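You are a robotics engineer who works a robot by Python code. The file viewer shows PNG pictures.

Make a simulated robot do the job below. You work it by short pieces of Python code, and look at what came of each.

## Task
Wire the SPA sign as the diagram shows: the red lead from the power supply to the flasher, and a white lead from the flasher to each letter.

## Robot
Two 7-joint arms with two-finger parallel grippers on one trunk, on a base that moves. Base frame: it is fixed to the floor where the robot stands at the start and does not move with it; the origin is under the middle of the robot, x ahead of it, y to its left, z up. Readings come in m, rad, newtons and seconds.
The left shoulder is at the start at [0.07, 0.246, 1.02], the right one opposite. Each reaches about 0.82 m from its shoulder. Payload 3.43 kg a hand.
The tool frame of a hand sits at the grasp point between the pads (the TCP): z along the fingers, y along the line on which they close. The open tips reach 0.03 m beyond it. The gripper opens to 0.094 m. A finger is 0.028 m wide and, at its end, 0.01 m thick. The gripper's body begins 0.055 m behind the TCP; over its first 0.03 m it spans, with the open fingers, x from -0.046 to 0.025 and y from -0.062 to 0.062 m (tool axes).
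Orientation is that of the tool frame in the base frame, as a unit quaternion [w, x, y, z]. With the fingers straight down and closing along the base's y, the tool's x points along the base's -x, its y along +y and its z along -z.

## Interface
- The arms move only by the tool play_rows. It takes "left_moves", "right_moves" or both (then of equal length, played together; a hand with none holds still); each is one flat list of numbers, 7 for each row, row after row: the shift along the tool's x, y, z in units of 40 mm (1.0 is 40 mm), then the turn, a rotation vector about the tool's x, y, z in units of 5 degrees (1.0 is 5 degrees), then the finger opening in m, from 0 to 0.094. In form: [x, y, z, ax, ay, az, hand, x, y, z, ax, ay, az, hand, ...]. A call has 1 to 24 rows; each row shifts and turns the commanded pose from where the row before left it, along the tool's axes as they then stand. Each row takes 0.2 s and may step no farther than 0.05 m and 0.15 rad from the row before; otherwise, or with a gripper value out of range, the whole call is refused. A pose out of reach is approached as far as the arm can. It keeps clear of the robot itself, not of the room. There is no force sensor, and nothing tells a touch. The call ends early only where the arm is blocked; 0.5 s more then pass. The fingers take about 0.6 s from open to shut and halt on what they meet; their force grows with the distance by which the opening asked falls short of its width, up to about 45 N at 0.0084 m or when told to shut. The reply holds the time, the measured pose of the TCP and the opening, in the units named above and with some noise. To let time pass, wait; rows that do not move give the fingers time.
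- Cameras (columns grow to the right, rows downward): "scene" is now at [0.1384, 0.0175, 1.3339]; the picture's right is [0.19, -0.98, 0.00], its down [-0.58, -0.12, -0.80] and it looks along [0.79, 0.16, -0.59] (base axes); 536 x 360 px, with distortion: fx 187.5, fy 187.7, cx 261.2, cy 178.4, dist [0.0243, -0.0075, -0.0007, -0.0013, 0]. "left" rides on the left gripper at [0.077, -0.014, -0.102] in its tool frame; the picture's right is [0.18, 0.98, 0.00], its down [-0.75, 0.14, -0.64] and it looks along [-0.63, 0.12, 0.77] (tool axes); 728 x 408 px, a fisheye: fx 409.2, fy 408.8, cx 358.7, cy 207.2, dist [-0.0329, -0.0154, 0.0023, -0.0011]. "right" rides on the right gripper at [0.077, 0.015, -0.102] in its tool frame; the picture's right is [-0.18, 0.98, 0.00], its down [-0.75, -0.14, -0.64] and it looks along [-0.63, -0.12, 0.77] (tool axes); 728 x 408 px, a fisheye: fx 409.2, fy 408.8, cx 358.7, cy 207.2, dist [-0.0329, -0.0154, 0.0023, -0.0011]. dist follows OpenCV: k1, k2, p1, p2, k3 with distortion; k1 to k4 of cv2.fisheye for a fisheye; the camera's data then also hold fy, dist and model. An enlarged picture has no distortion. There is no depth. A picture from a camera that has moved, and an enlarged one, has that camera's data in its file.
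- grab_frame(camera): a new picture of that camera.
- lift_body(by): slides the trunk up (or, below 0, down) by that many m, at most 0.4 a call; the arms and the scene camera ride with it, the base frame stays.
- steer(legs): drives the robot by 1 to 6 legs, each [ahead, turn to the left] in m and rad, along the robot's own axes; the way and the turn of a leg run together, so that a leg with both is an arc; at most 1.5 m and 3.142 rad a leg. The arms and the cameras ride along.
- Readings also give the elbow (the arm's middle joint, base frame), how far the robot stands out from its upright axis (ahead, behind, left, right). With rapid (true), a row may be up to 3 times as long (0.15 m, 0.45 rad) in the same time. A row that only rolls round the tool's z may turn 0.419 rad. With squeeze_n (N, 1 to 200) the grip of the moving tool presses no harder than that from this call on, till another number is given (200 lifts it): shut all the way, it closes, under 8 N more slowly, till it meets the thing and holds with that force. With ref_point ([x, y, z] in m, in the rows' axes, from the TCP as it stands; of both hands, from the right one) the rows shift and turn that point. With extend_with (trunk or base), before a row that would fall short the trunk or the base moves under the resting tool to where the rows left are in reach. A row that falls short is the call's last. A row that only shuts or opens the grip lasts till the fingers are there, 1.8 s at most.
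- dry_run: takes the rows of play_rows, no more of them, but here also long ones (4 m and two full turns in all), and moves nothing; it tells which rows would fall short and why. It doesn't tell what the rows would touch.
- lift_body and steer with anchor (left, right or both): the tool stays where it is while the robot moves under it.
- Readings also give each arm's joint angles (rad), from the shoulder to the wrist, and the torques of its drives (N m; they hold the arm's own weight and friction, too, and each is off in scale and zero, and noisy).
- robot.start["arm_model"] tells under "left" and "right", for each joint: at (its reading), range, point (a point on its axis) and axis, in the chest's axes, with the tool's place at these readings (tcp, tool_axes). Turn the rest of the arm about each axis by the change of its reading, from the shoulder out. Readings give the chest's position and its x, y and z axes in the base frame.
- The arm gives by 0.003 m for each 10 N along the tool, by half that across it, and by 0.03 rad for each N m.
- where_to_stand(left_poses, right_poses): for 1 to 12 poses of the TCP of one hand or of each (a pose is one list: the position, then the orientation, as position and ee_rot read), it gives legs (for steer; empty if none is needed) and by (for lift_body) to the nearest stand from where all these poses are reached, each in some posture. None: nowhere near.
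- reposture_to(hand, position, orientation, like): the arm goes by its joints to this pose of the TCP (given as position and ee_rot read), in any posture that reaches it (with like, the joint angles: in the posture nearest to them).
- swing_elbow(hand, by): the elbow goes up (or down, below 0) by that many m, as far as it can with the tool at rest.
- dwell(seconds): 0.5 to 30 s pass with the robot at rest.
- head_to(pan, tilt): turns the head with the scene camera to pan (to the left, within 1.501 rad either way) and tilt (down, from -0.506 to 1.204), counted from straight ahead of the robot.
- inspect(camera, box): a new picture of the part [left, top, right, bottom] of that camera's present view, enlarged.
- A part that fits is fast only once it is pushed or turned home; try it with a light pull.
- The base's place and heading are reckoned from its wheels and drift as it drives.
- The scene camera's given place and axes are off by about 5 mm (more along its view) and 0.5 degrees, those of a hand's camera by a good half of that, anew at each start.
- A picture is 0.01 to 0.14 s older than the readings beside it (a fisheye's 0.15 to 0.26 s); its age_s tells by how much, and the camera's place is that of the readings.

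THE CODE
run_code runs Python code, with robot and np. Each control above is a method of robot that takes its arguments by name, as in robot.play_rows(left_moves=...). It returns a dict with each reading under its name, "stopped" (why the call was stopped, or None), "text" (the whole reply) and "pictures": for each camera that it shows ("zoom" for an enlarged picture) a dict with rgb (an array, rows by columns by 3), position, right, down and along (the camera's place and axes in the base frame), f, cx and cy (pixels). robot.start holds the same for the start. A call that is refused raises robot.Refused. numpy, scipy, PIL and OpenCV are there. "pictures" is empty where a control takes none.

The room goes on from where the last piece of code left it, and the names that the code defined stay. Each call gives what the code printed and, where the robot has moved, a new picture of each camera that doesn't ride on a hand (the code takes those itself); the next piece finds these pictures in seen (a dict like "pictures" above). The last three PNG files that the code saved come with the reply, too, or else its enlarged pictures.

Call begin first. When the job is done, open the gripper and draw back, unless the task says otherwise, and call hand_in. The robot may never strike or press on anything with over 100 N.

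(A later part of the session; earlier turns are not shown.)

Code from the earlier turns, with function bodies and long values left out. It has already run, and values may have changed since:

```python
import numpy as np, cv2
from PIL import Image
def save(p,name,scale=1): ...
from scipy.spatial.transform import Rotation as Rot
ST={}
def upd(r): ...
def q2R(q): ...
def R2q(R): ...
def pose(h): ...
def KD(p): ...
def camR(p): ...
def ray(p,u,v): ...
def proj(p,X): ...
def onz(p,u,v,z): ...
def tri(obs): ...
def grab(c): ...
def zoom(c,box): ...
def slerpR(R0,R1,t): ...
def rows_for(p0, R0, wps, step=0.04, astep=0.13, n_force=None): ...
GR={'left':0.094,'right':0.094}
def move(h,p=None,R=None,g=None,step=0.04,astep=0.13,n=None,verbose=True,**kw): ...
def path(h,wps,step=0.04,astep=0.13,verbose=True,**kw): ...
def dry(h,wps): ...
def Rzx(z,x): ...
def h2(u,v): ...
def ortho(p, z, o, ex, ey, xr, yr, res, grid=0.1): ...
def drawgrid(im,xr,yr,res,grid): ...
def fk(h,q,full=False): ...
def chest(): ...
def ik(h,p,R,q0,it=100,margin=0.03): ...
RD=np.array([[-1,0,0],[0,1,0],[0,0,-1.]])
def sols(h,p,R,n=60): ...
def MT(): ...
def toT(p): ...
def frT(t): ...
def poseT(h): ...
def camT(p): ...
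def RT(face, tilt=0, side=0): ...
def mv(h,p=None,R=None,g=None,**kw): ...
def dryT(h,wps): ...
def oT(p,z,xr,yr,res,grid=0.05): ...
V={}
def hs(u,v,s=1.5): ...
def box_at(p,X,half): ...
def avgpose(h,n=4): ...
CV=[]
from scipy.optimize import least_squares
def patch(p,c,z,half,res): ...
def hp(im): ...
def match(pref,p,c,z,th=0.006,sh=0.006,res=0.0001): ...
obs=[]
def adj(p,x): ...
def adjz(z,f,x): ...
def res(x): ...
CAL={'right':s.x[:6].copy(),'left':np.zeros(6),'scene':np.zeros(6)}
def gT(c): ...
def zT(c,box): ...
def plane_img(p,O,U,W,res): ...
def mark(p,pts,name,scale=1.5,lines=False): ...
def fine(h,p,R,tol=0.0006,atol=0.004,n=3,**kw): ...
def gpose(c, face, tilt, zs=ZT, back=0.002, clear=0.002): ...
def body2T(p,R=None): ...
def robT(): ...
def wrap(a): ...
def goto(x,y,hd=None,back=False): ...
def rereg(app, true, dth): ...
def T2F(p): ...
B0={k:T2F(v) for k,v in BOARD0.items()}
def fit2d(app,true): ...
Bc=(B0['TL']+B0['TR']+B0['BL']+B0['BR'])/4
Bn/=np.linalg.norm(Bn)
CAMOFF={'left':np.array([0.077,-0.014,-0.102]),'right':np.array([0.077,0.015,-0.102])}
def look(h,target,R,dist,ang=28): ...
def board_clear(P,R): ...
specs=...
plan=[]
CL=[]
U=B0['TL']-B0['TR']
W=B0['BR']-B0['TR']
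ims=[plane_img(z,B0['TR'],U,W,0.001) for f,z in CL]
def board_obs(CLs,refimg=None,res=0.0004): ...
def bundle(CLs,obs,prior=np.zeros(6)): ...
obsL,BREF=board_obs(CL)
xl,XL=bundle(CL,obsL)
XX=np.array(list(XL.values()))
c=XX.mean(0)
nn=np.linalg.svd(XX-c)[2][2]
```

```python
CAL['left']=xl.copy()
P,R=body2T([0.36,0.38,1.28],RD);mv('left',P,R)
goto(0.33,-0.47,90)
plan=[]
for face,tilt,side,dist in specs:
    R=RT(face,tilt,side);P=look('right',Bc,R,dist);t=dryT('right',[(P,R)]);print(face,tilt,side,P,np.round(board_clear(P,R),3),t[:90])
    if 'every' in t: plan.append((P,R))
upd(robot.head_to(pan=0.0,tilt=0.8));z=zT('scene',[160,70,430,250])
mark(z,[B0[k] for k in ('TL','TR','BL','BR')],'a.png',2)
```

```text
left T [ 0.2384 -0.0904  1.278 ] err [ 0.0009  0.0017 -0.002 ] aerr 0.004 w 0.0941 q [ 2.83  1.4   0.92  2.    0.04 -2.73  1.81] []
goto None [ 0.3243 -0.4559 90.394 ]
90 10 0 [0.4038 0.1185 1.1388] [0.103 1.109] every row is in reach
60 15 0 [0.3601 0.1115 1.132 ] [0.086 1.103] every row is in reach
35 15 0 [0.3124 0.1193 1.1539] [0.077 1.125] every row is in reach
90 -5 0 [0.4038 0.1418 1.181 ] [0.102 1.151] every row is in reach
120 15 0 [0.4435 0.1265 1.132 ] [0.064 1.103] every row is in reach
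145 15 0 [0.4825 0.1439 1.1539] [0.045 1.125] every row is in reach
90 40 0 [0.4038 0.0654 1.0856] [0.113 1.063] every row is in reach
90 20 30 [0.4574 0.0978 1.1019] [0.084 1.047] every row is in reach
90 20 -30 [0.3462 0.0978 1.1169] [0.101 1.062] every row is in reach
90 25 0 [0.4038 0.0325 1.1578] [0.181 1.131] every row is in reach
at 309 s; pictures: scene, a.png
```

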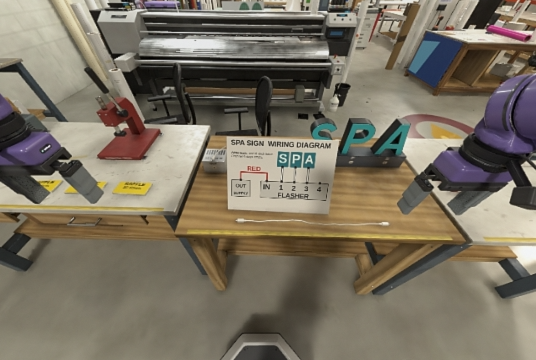

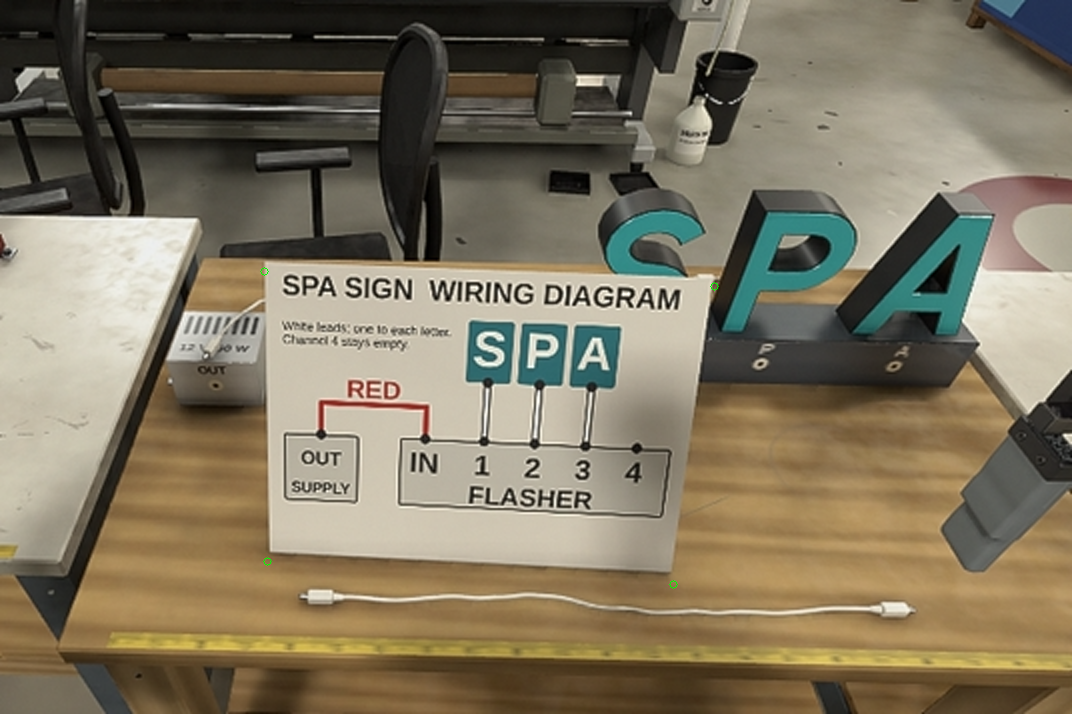

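```python
app=[onz(z,*h2(270,551),0.883),onz(z,*h2(670,572),0.883),onz(z,*h2(265,264),1.143),onz(z,*h2(712,277),1.144)]
rereg(*fit2d(app,[B0['BR'],B0['BL'],B0['TR'],B0['TL']]));print(robT())
CR=[]
for P,R in plan:
    mv('right',P,R,verbose=False);robot.dwell(seconds=0.6)
    f=gT('right');z=zT('right',box_at(f,Bc,190));CR.append((f,z))
obsR,_=board_obs(CR,BREF)
xr,XR=bundle(CR,obsR,CAL['right'])
js=[j for j in XR if j in XL];print(np.mean([XR[j]-XL[j] for j in js],0));fit2d([XR[j] for j in js],[XL[j] for j in js]);
A=np.array([XR[j] for j in js]);B=np.array([XL[j] for j in js]);print('scale',np.linalg.norm(A-A.mean(0))/np.linalg.norm(B-B.mean(0)))
```

```text
dth 0.006968674262132639 shift [0.0012 0.0134] res [[0.0002, 0.0008], [-0.0018, -0.0001], [-0.0006, -0.0014], [0.0022, 0.0007]]
[ 0.3185 -0.4688 89.9947]
obs 170 rms mrad 0.10692935952316207 cal [ 0.0004  0.0022  0.0002  0.0041 -0.0008  0.0035] sd [0.0005 0.0011 0.0019 0.001  0.0015 0.0014]
pose errs [[-0.6  0.2 -1.  -0.1  0.  -0.7]
 [-0.6  0.4  0.5  0.   1.   0.9]
 [ 0.  -0.3  0.1 -0.9 -0.1 -0.7]
 [ 0.3 -1.1 -0.   1.2 -0.4  0.5]
 [ 0.2  0.5  0.7 -0.  -0.8 -0.4]
 [-0.  -0.3 -0.3  0.3  0.8 -0.8]
 [-0.4 -0.8  0.1  0.2  0.2  0.3]
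 [ 0.6  0.4 -0.1 -0.7 -0.3  1.2]
 [ 1.1  0.1 -0.  -0.  -0.9 -2.4]
 [-0.1 -0.  -0.   0.2  0.6  2.5]]
mean shift [ 0.0005 -0.0038  0.0073]
[-0.0032 -0.003   0.0021]
dth -0.010274208116111247 shift [-0.0032 -0.003 ] res [[0.0, 0.0], [0.0, 0.0], [0.0, 0.0], [-0.0, -0.0], [-0.0, -0.0], [-0.0, 0.0], [-0.0, -0.0], [0.0, -0.0], [-0.0, 0.0], [-0.0, -0.0], [-0.0, 0.0], [-0.0001, -0.0], [-0.0, 0.0], [0.0, 0.0], [-0.0, 0.0001], [0.0001, -0.0], [0.0, -0.0], [0.0, -0.0], [0.0, -0.0001], [-0.0, 0.0], [0.0, 0.0], [0.0, 0.0]]
scale 0.9996351705746497
at 336 s; pictures: scene, 391_zoom.png, 395_zoom.png, 399_zoom.png
```

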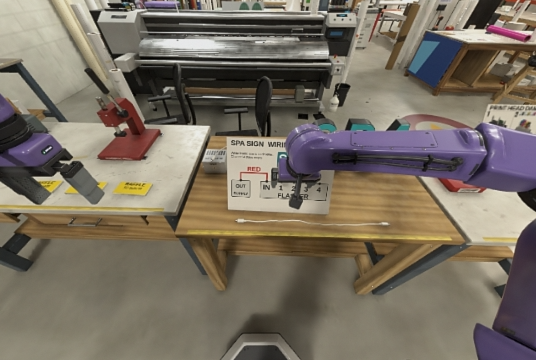

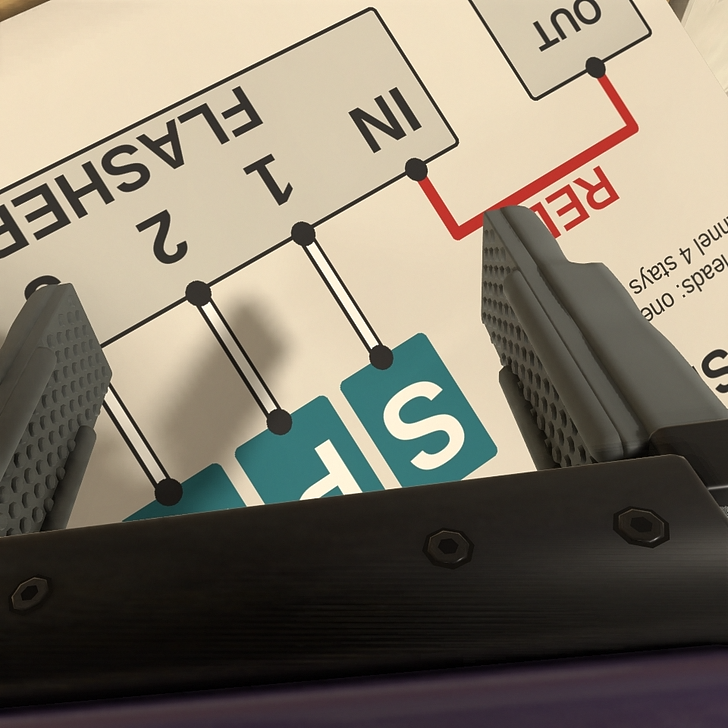

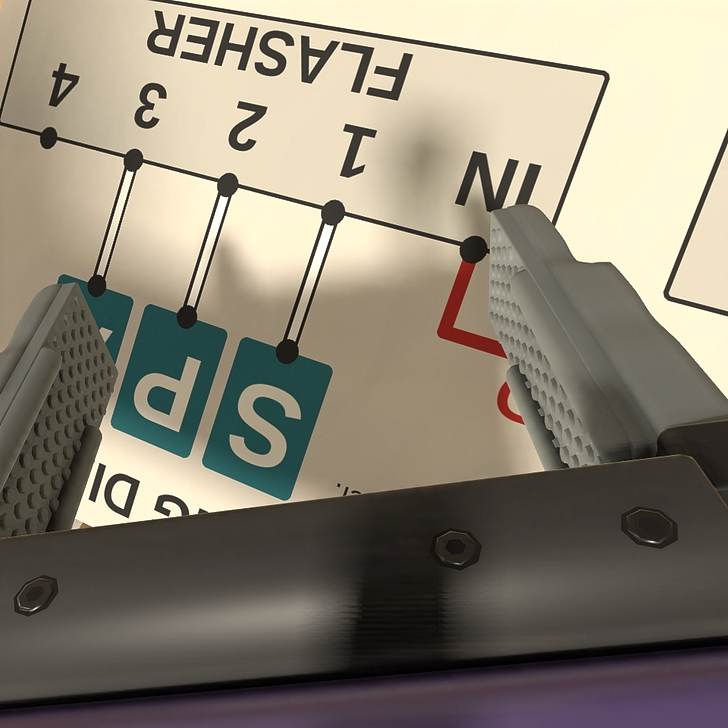

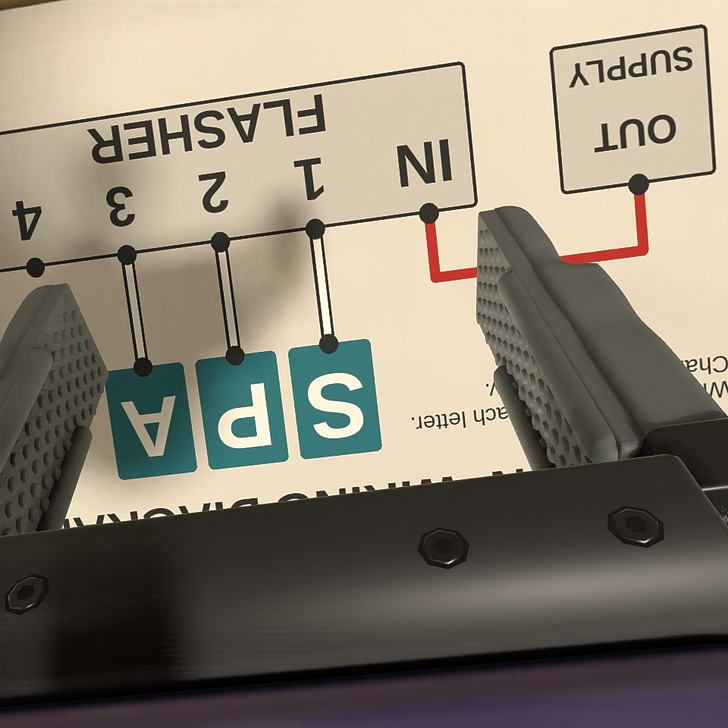

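```python
newR=CAL['right']+xr
for cal in (CAL['right'],newR):
    for j in (0,1): print(tri([(adj(CV[i][1],cal),*uv) for jj,i,uv in obs if jj==j]))
CAL['right']=newR
# board frame from right-hand fit
XX=np.array(list(XR.values()));c=XX.mean(0);nn=np.linalg.svd(XX-c)[2][2];nn*=np.sign(nn[2]);print(c,nn,(c-Bc)@Bn)
mv('right',[0.56,-0.04,1.28],RT(90))
upd(robot.steer(legs=[[0.24,0]]));print(robT())
E=np.array([0.393,0.266,1.1435])
c_,C_=chest()
def ikT(h,P,R,n=40):
    c_,C_=chest();return sols(h,C_.T@(frT(P)-c_),C_.T@MT()@R,n)
for face,side in [(-3,-30),(177,30)]:
    R=RT(face,0,side);print(face,R[:,2],dryT('right',[([0.45,0.2,1.3],RT(90)),(E-0.07*R[:,2],R),(E,R),(E+[0,0,0.08],R)]))
    for m,q,e in ikT('right',E,R)[:3]: print('  ',round(m,2),q.round(2),e.round(2))
```

```text
(array([0.7685, 0.811 , 0.8799]), [0.0012, 0.0005, 0.0003, 0.0011, 0.0005, 0.0003, 0.0003, 0.0008, 0.0002])
(array([0.8115, 0.7175, 0.88  ]), [0.0009, 0.0003, 0.0002, 0.0009, 0.0002, 0.0003, 0.0002, 0.0009, 0.0003])
(array([0.7686, 0.8109, 0.882 ]), [0.001, 0.0006, 0.0003, 0.0008, 0.0004, 0.0006, 0.0002, 0.0014, 0.0012])
(array([0.811 , 0.7178, 0.882 ]), [0.0009, 0.0005, 0.0002, 0.0008, 0.0009, 0.0007, 0.0004, 0.0013, 0.0013])
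[0.3686 0.1721 0.9929] [-0.0502 -0.8641  0.5009] 0.007174576766828568
right T [ 0.5593 -0.04    1.2815] err [-0.0007  0.      0.0015] aerr 0.005 w 0.0941 q [ 2.53  0.95  1.08  1.86 -0.22 -2.17  1.59] []
[ 0.3199 -0.2316 90.5676]
-3 [-0.0262 -0.4993 -0.866 ] every row is in reach
   0.53 [ 2.2   0.13  0.69  1.23  2.15  2.   -1.58] [ 0.32 -0.26  0.15]
   0.44 [ 2.27  0.04  0.55  1.23  2.31  1.96 -1.66] [ 0.31 -0.24  0.17]
   0.3 [ 1.7   0.37  1.55  1.23 -0.04 -2.51 -2.7 ] [ 0.35 -0.32  0.03]
177 [-0.0262 -0.4993 -0.866 ] every row is in reach
   0.7 [ 1.99  0.29  1.08  1.23  0.08 -2.16  0.03] [ 0.34 -0.31  0.1 ]
   0.64 [ 2.08  0.24  0.93  1.23  0.16 -2.09 -0.08] [ 0.33 -0.29  0.12]
   0.54 [ 2.19  0.14  0.72  1.23  0.31 -2.   -0.25] [ 0.32 -0.27  0.15]
at 340 s; pictures: scene
```

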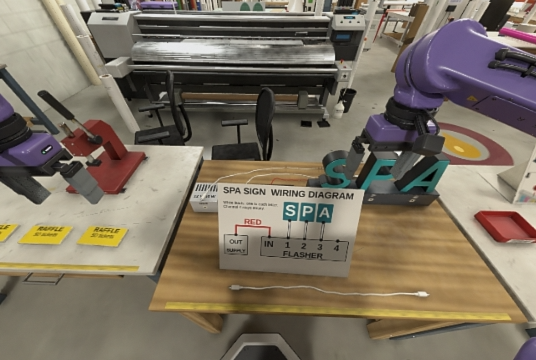

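```python
Rb=RT(177,0,30)
mv('right',[0.45,0.2,1.3],RT(110))
mv('right',E-0.10*Rb[:,2],Rb,g=0.06)
mv('right',E-0.065*Rb[:,2],Rb);robot.dwell(seconds=0.5)
V['g']=gT('right')
mark(V['g'],[B0['TR']+(B0['TL']-B0['TR'])*t for t in np.linspace(0,0.6,20)],'a.png')
z=zT('scene',[190,120,400,260]);mark(z,[B0[k] for k in ('TL','TR','BL','BR')],'b.png',2)
```

```text
right T [0.4504 0.1984 1.2992] err [ 0.0004 -0.0016 -0.0008] aerr 0.007 w 0.0941 q [ 2.45  0.68  1.24  1.77 -0.17 -2.09  1.39] []
right T [0.3938 0.3139 1.233 ] err [-0.0018 -0.002   0.0029] aerr 0.008 w 0.0598 q [ 1.99  0.08  1.13  0.7   0.63 -2.86  0.44] []
right T [0.3949 0.2985 1.1978] err [ 0.0001  0.     -0.002 ] aerr 0.003 w 0.0598 q [ 1.97  0.18  1.18  0.92  0.33 -2.57  0.26] []
at 345 s; pictures: scene, a.png, b.png
```

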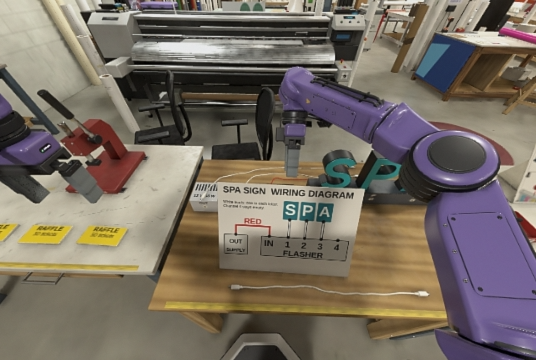

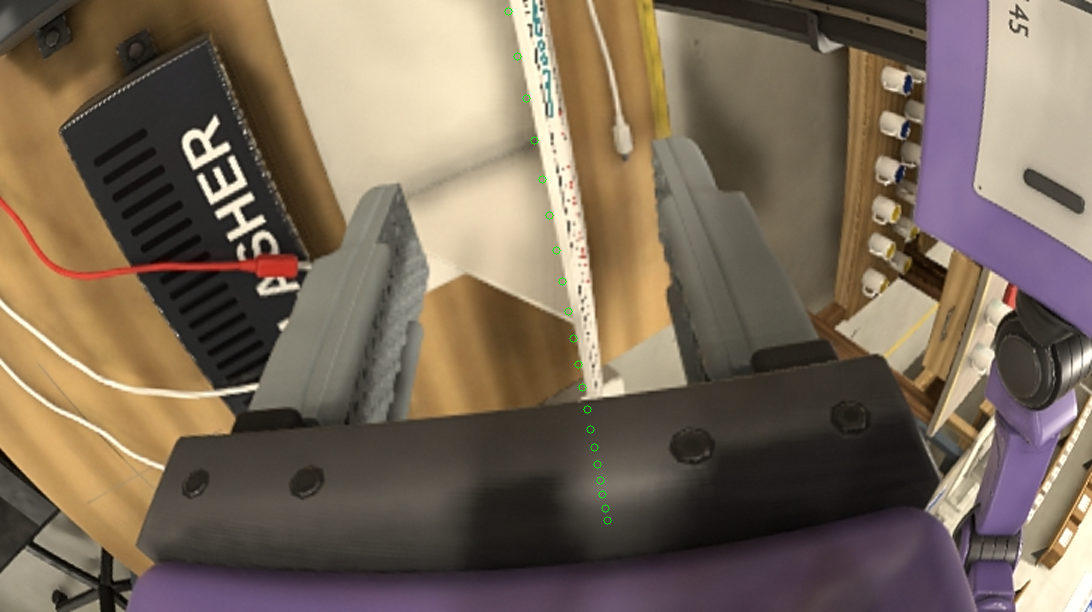

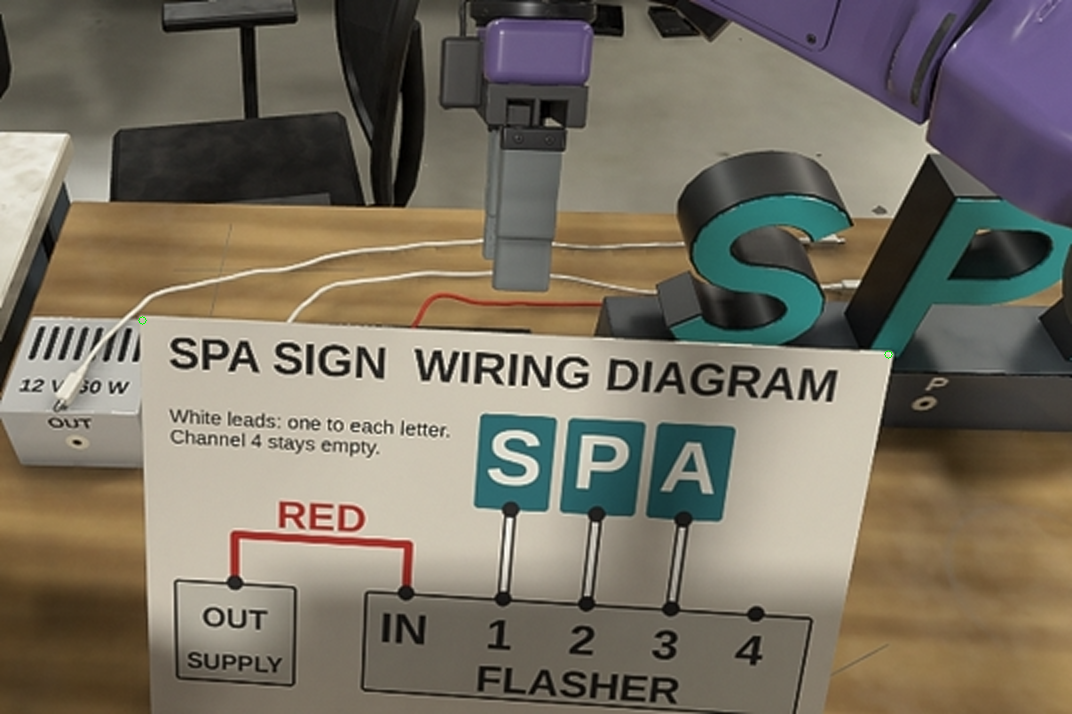

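```python
E2=E+0.003*Bn
mv('right',E2+0.006*Rb[:,2],Rb,step=0.02)
mv('right',g=0.0,squeeze_n=200)
BG=poseT('right');print(BG)
mv('right',BG[0]+[0,0,0.02],Rb,n=5)
mv('right',BG[0]+[0.0,-0.04,0.05],Rb,step=0.015)
mv('right',BG[0]+[0.0,-0.08,0.12],Rb,step=0.02)
z=zT('scene',[150,90,420,290]);save(z,'b.png',2)
```

```text
right T [0.3919 0.2612 1.1397] err [-0.0008  0.0008 -0.0001] aerr 0.006 w 0.0598 q [ 1.86  0.34  1.27  1.25 -0.01 -2.26  0.18] []
right T [0.3919 0.2613 1.1398] err None aerr None w 0.007 q [ 1.86  0.34  1.27  1.25 -0.01 -2.26  0.18] []
(array([0.3919, 0.2613, 1.1398]), array([[ 0.9988, -0.0441, -0.0208],
       [-0.0486, -0.8637, -0.5017],
       [ 0.0042,  0.5021, -0.8648]]))
right T [0.3938 0.2613 1.1615] err [0.0018 0.0001 0.0017] aerr 0.007 w 0.007 q [ 1.91  0.35  1.26  1.25  0.04 -2.29  0.2 ] []
right T [0.3916 0.2207 1.1883] err [-0.0003 -0.0006 -0.0015] aerr 0.006 w 0.0071 q [ 2.    0.43  1.28  1.44  0.09 -2.25  0.29] []
right T [0.3934 0.182  1.2597] err [ 0.0014  0.0008 -0.0001] aerr 0.003 w 0.0071 q [ 2.18  0.46  1.27  1.51  0.32 -2.36  0.42] []
at 353 s; pictures: scene, b.png
```

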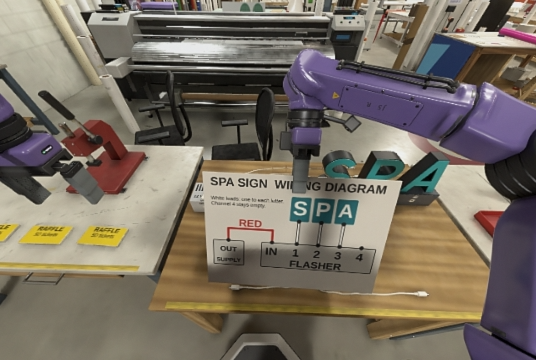

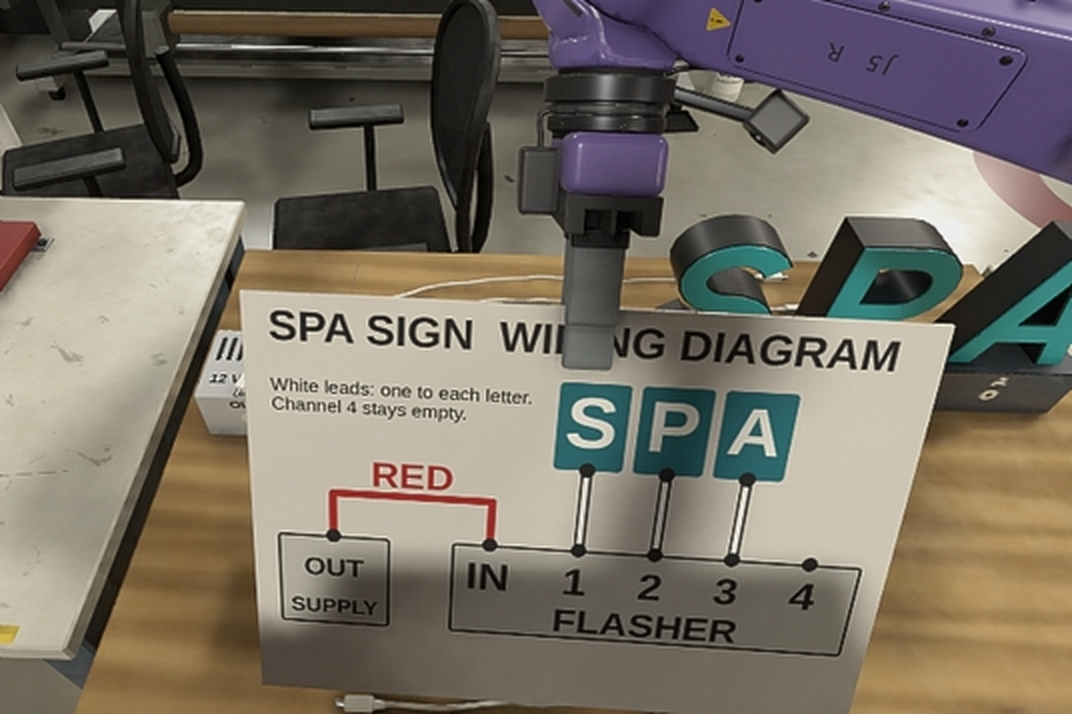

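```python
upd(robot.steer(legs=[[-0.3,0]]));print(robT())
goto(0.12,-0.6,-90)
upd(robot.head_to(pan=0.0,tilt=0.6));s=gT('scene');save(s,'a.png',2)
Image.fromarray(oT(s,0.88,[-0.8,0.9],[-1.9,-0.9],0.0016,0.1)[::-1,::-1][::-1,::-1]).save('b.png')
```

```text
[ 0.32   -0.5327 90.5676]
goto None [  0.1162  -0.5824 264.6895]
at 366 s; pictures: scene, a.png, b.png
```

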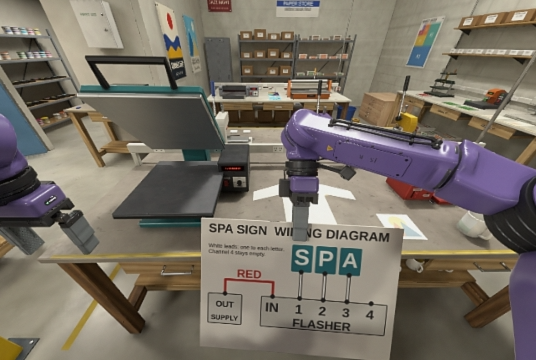

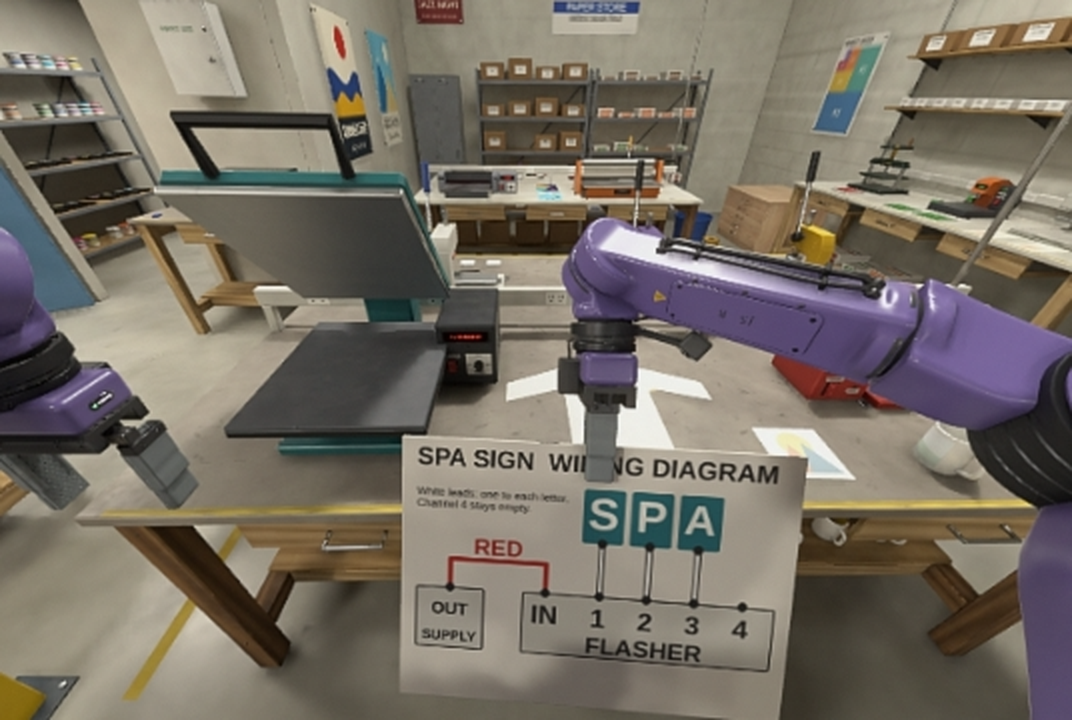

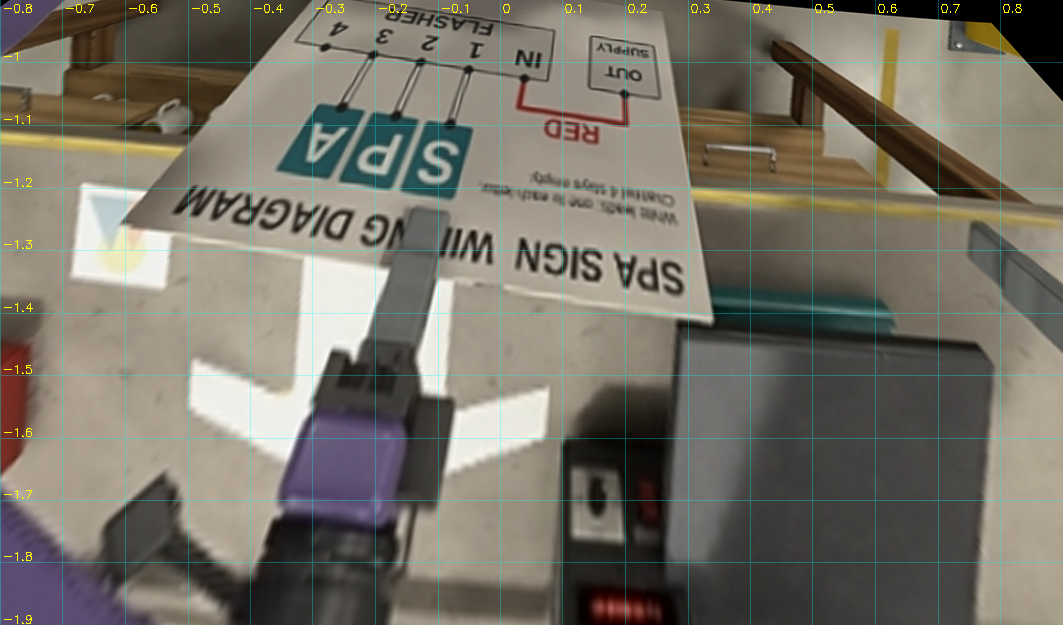

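```python
sA=zT('scene',[330,180,470,273]);sA2=zT('scene',[60,200,200,293])
upd(robot.steer(legs=[[0.2,0]]));print(robT())
upd(robot.head_to(pan=0.0,tilt=0.7));s2=gT('scene');save(s2,'a.png',2)
save(sA,'b.png',2)
```

```text
[  0.0961  -0.7864 264.6895]
at 370 s; pictures: scene, a.png, b.png
```

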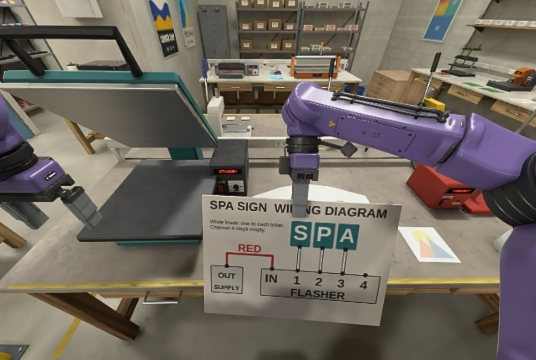

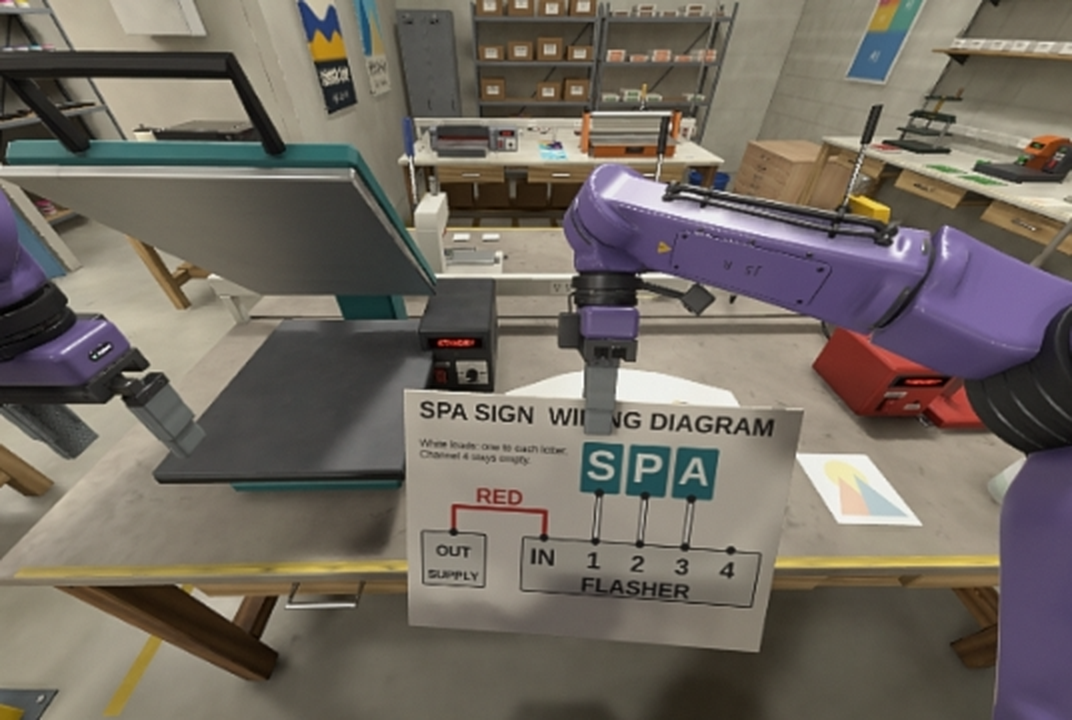

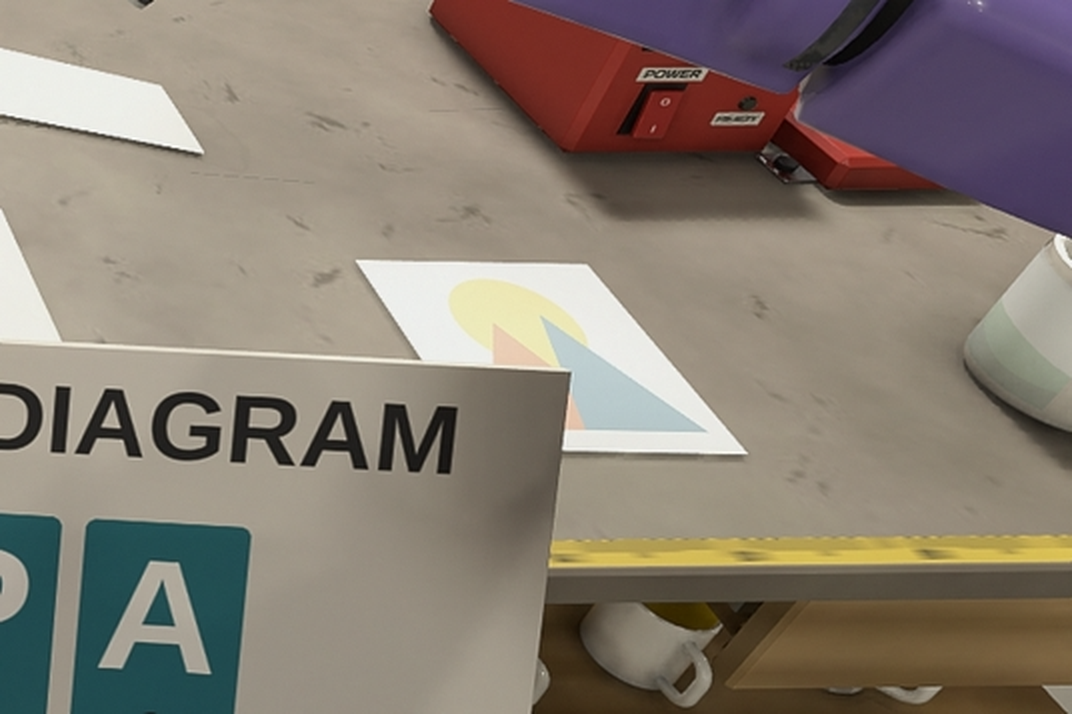

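```python
print(tri([(sA,*h2(747,454)),(s2,*h2(921,525))]));print(tri([(sA,*h2(587,265)),(s2,*h2(866,455))]));print(tri([(sA,*h2(357,261)),(s2,*h2(798,453))]))
print('platen',tri([(s,*h2(226,432)),(s2,*h2(156,475))]),'press foot',tri([(s,*h2(279,450)),(s2,*h2(234,487))]))
print(poseT('right'))
for zz in (0.88,0.90,0.92): print(zz,'edge',onz(s2,*h2(380,574),zz),onz(s2,*h2(820,568),zz),'shirt',onz(s,*h2(506,401),zz),onz(s,*h2(710,399),zz), 'ctrl',onz(s,*h2(497,382),zz))
```

```text
(array([-0.6733, -1.195 ,  0.8753]), [0.0008, 0.0008])
(array([-0.6952, -1.3477,  0.872 ]), [0.0001, 0.0001])
(array([-0.5381, -1.3557,  0.8845]), [0.0032, 0.0032])
platen (array([ 0.6595, -1.3398,  0.9994]), [0.001, 0.001]) press foot (array([ 0.6032, -1.3738,  0.8992]), [0.0019, 0.0019])
(array([-0.0193, -1.1894,  1.2616]), array([[-0.9889,  0.128 ,  0.0756],
       [ 0.1487,  0.8554,  0.4962],
       [-0.0012,  0.5019, -0.8649]]))
0.88 edge [ 0.2987 -1.196   0.88  ] [-0.4339 -1.1399  0.88  ] shirt [ 0.0771 -1.5182  0.88  ] [-0.4886 -1.4751  0.88  ] ctrl [ 0.099  -1.6055  0.88  ]
0.9 edge [ 0.2924 -1.188   0.9   ] [-0.4186 -1.1335  0.9   ] shirt [ 0.0778 -1.4953  0.9   ] [-0.4714 -1.4534  0.9   ] ctrl [ 0.0991 -1.58    0.9   ]
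0.92 edge [ 0.2862 -1.1801  0.92  ] [-0.4033 -1.1272  0.92  ] shirt [ 0.0786 -1.4723  0.92  ] [-0.4542 -1.4316  0.92  ] ctrl [ 0.0992 -1.5545  0.92  ]
at 370 s; pictures: none, as the robot has not moved
```

```python
print('handle',tri([(s,*h2(333,119)),(s2,*h2(234,58))]),'upper platen corner',tri([(s,*h2(402,190)),(s2,*h2(354,172))]),poseT('left')[0])
upd(robot.steer(legs=[[0.05,0]]));print(robT())
Rb2=RT(-4.4,0,30)
print(Rb2[:,2],dryT('right',[([-0.03,-1.322,1.22],Rb2),([-0.03,-1.322,1.13],Rb2)]))
mv('right',[-0.03,-1.25,1.24],Rb2,step=0.02)
mv('right',[-0.03,-1.322,1.19],Rb2,step=0.02)
upd(robot.head_to(pan=-0.1,tilt=0.9));s3=gT('scene');save(s3,'a.png',2)
f=gT('right');save(f,'b.png',1.5)
```

```text
handle (array([ 0.3251, -1.4264,  1.5405]), [0.0013, 0.0013]) upper platen corner (array([ 0.2423, -1.4292,  1.4385]), [0.0012, 0.0012]) [ 0.4371 -1.1852  1.2795]
[  0.0924  -0.8391 264.7468]
[ 0.0384  0.4985 -0.866 ] every row is in reach
right T [-0.0318 -1.2525  1.2391] err [-0.0018 -0.0025 -0.0009] aerr 0.004 w 0.0071 q [ 2.13  0.44  1.26  1.48  0.27 -2.38  0.34] []
right T [-0.0314 -1.3218  1.191 ] err [-0.0014  0.0002  0.001 ] aerr 0.006 w 0.0071 q [ 1.97  0.28  1.23  1.16  0.2  -2.45  0.22] []
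at 375 s; pictures: scene, a.png, b.png
```

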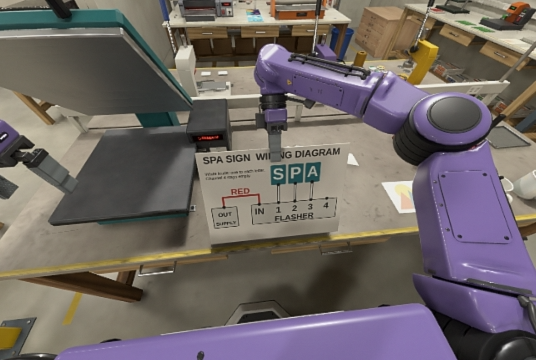

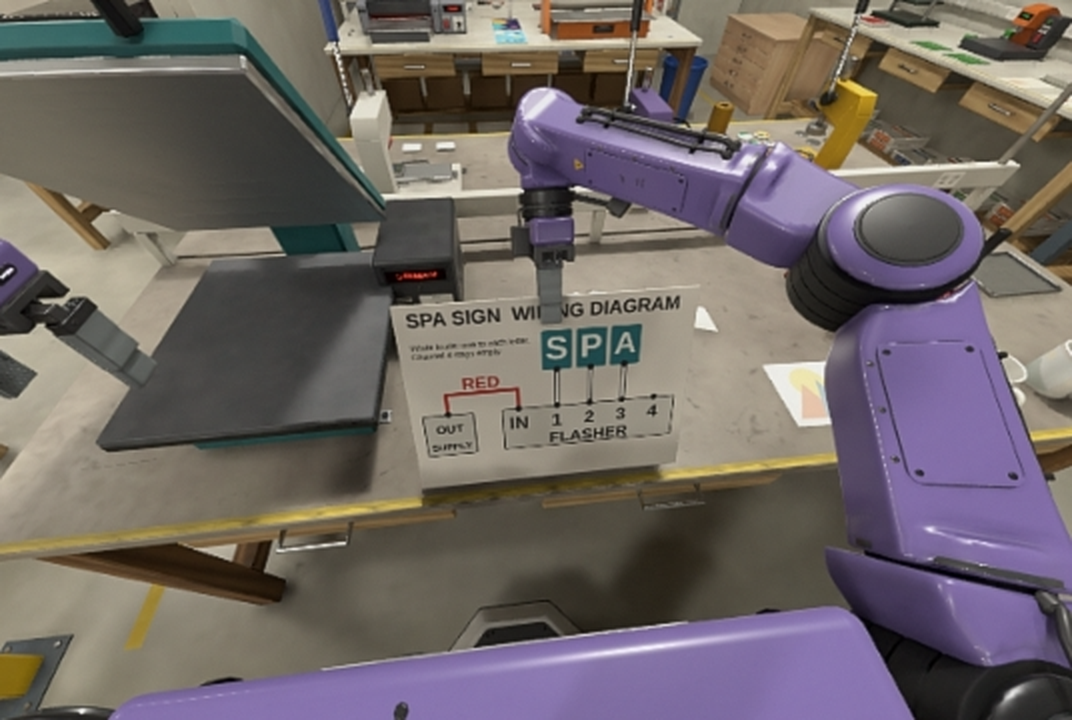

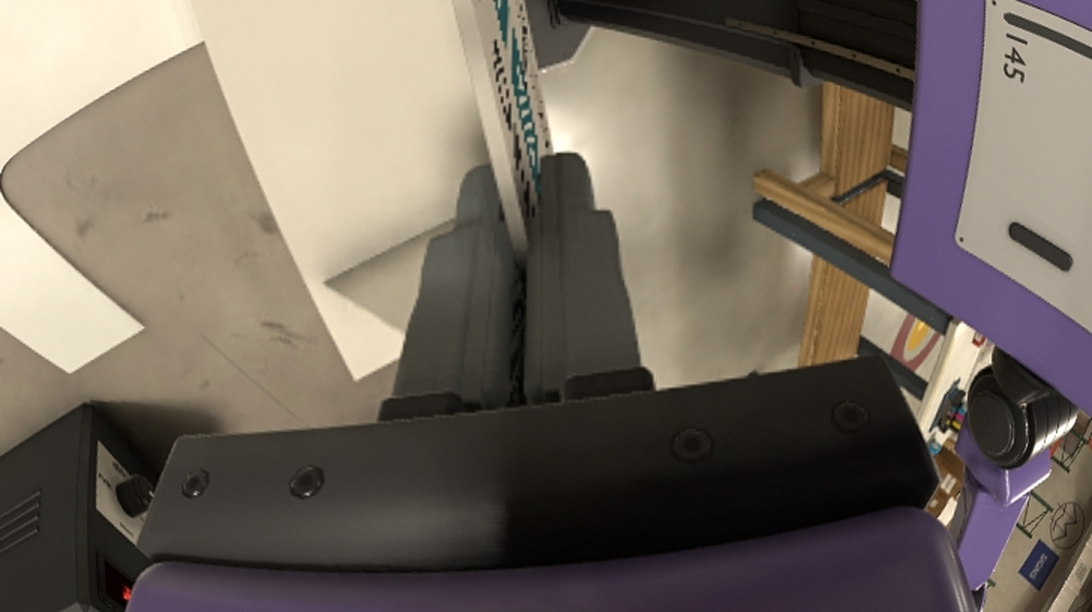

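```python
def rel(h,d,n=1,rot=None,g=None,**kw):
    p,R=poseT(h);g=GR[h] if g is None else g
    dt=R.T@np.array(d,float)/n/0.04;a=np.zeros(3) if rot is None else R.T@np.array(rot)/n/np.radians(5)
    r=upd(robot.play_rows(**{h+'_moves':[float(x) for x in [*dt,*a,g]]*n},**kw));GR[h]=g
    if r['stopped']: print('STOPPED',r['stopped'])
    return poseT(h)[0]
p0=poseT('right')[0];cum=0
for st in [0.025,0.01]+[0.004]*10:
    p=rel('right',[0,0,-st],n=2);cum+=st;lag=p[2]-(p0[2]-cum)
    print(round(cum,3),p,round(lag,4),ST['right_joint torques'])
    if lag>0.0025 and cum>0.03: break
z=zT('scene',[170,130,380,270]);save(z,'a.png',2)
```

```text
0.025 [-0.0288 -1.3228  1.1668] 0.0005 [26.59, -0.12, 5.64, -3.33, 1.01, 0.11, -0.18]
0.035 [-0.0293 -1.3228  1.1548] -0.0015 [27.0, 0.0, 5.93, -2.92, 1.07, 0.15, -0.16]
0.039 [-0.0305 -1.323   1.1512] -0.0011 [26.9, 0.45, 5.97, -2.67, 0.95, 0.22, -0.19]
0.043 [-0.0294 -1.323   1.1458] -0.0025 [26.89, -0.45, 5.89, -3.03, 0.95, 0.18, -0.21]
0.047 [-0.0305 -1.3233  1.1437] -0.0006 [26.66, -0.41, 5.78, -2.88, 1.22, 0.1, -0.19]
0.051 [-0.03   -1.3223  1.1411] 0.0008 [26.29, 0.28, 5.81, -2.45, 0.95, 0.44, -0.27]
0.055 [-0.0298 -1.3221  1.1411] 0.0048 [20.42, -1.6, 3.83, -1.93, 0.28, 0.57, -0.23]
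at 381 s; pictures: scene, a.png
```

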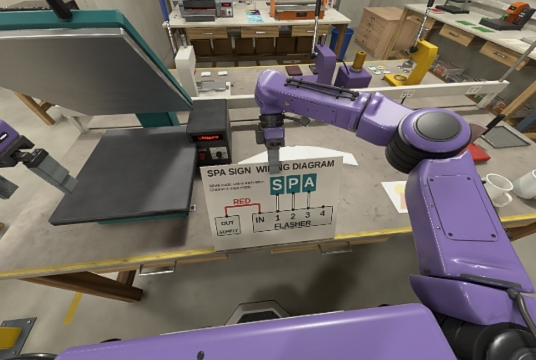

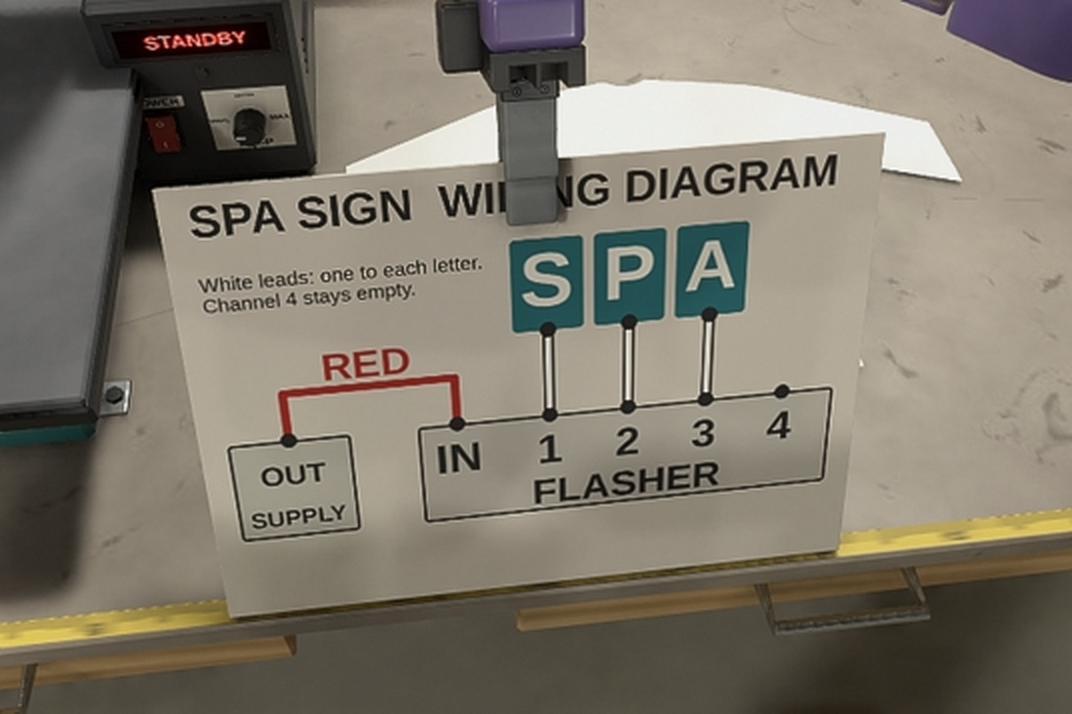

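```python
rel('right',[0,0,0.004])
mv('right',g=0.05)
PARK=poseT('right');PARKROB=robT()
mv('right',PARK[0]-0.07*Rb2[:,2],Rb2,step=0.02)
mv('right',[-0.05,-1.30,1.29],RT(-60,0),g=0.094)
P,R=body2T([0.36,-0.34,1.28],RD);mv('right',P,R)
z=zT('scene',[170,130,380,270]);save(z,'a.png',1)
upd(robot.steer(legs=[[-0.25,0]]))
goto(0.3,-0.5,90)
upd(robot.head_to(pan=-0.1,tilt=0.75));s=gT('scene');save(s,'b.png',2)
z=zT('scene',[130,90,400,270]);save(z,'c.png',2)
```

```text
right T [-0.0288 -1.3228  1.1392] err None aerr None w 0.0503 q [ 1.86  0.31  1.27  1.21  0.01 -2.33  0.15] []
right T [-0.0307 -1.3574  1.2005] err [0.0008 0.0003 0.0007] aerr 0.004 w 0.0503 q [ 1.97  0.15  1.16  0.89  0.34 -2.59  0.2 ] []
right T [-0.0527 -1.2992  1.29  ] err [-0.0027  0.0008  0.    ] aerr 0.004 w 0.0938 q [ 2.46  0.48  1.1   1.57 -0.17 -1.95  0.94] []
right T [-0.2803 -1.1659  1.2822] err [-0.0012  0.0007  0.0022] aerr 0.01 w 0.0938 q [ 2.79  1.35  0.96  2.05 -0.02 -2.59  1.78] []
goto None [ 0.3062 -0.5045 88.1039]
at 402 s; pictures: scene, a.png, b.png, c.png
```

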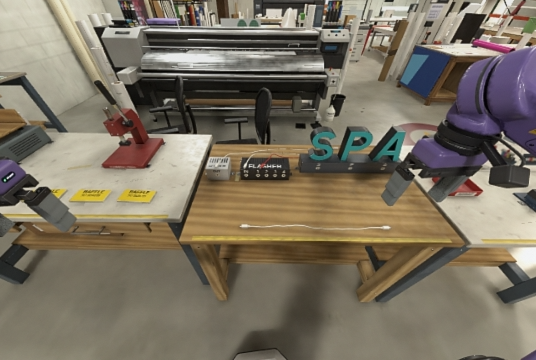

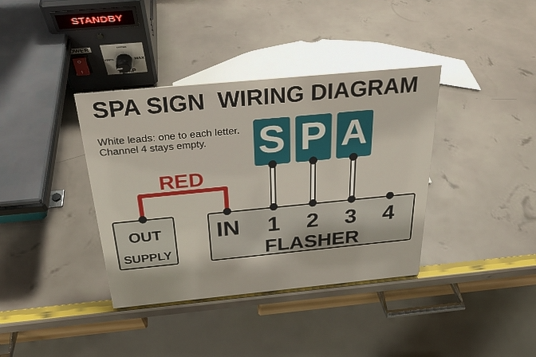

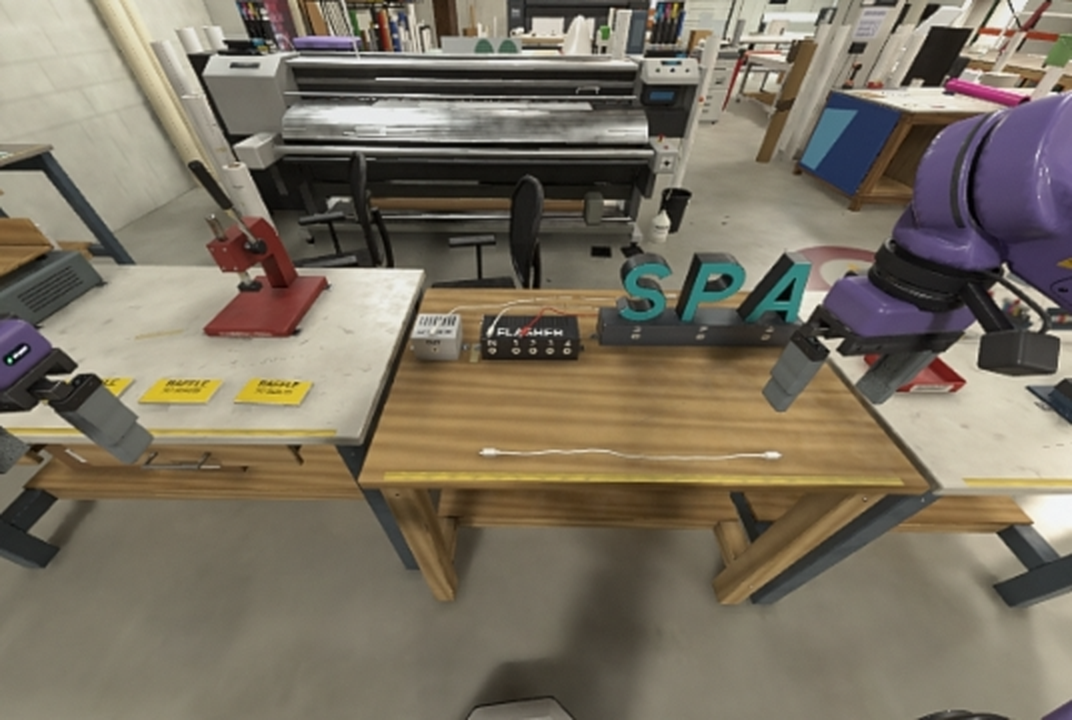

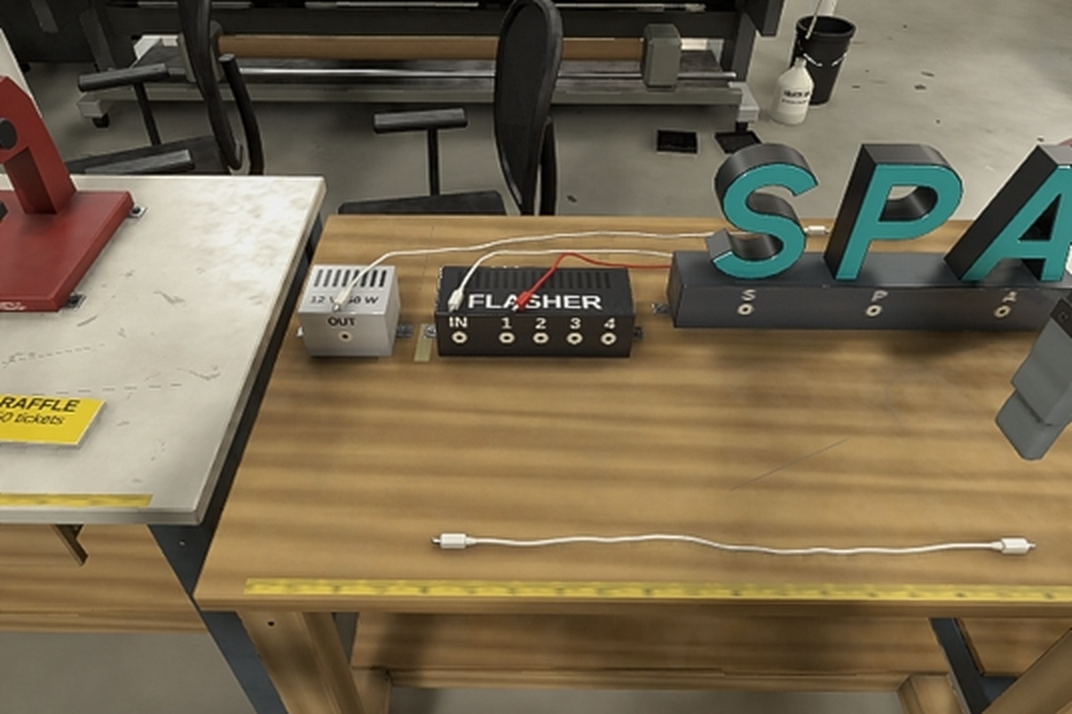

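```python
app=[onz(z,*h2(431,541),0.886),onz(z,*h2(1036,547),0.886),onz(z,*h2(436,314),0.954),onz(z,*h2(636,316),0.954),onz(z,*h2(298,312),0.954)]
LM={'l3L':T2F([0.713,1.231,0.886]),'l3R':T2F([0.102,1.239,0.886]),'flL':T2F([0.7305,0.9515,0.954]),'flR':T2F([0.4853,0.9555,0.954]),'psL':T2F([0.9015,0.951,0.954])}
rereg(*fit2d(app,list(LM.values())));print(robT())
goto(0.42,-0.24,90)
upd(robot.head_to(pan=0.0,tilt=0.95));s=gT('scene');save(s,'b.png',2)
z=zT('scene',[130,80,420,273]);mark(z,list(LM.values()),'c.png',2)
```

```text
dth -0.13698968376666473 shift [ 0.0933 -0.0243] res [[-0.0043, -0.0012], [0.003, 0.0007], [-0.0002, -0.001], [0.002, -0.0004], [-0.0006, 0.0019]]
[ 0.3123 -0.4913 95.9528]
goto None [ 0.4183 -0.2265 89.593 ]
at 408 s; pictures: scene, b.png, c.png
```

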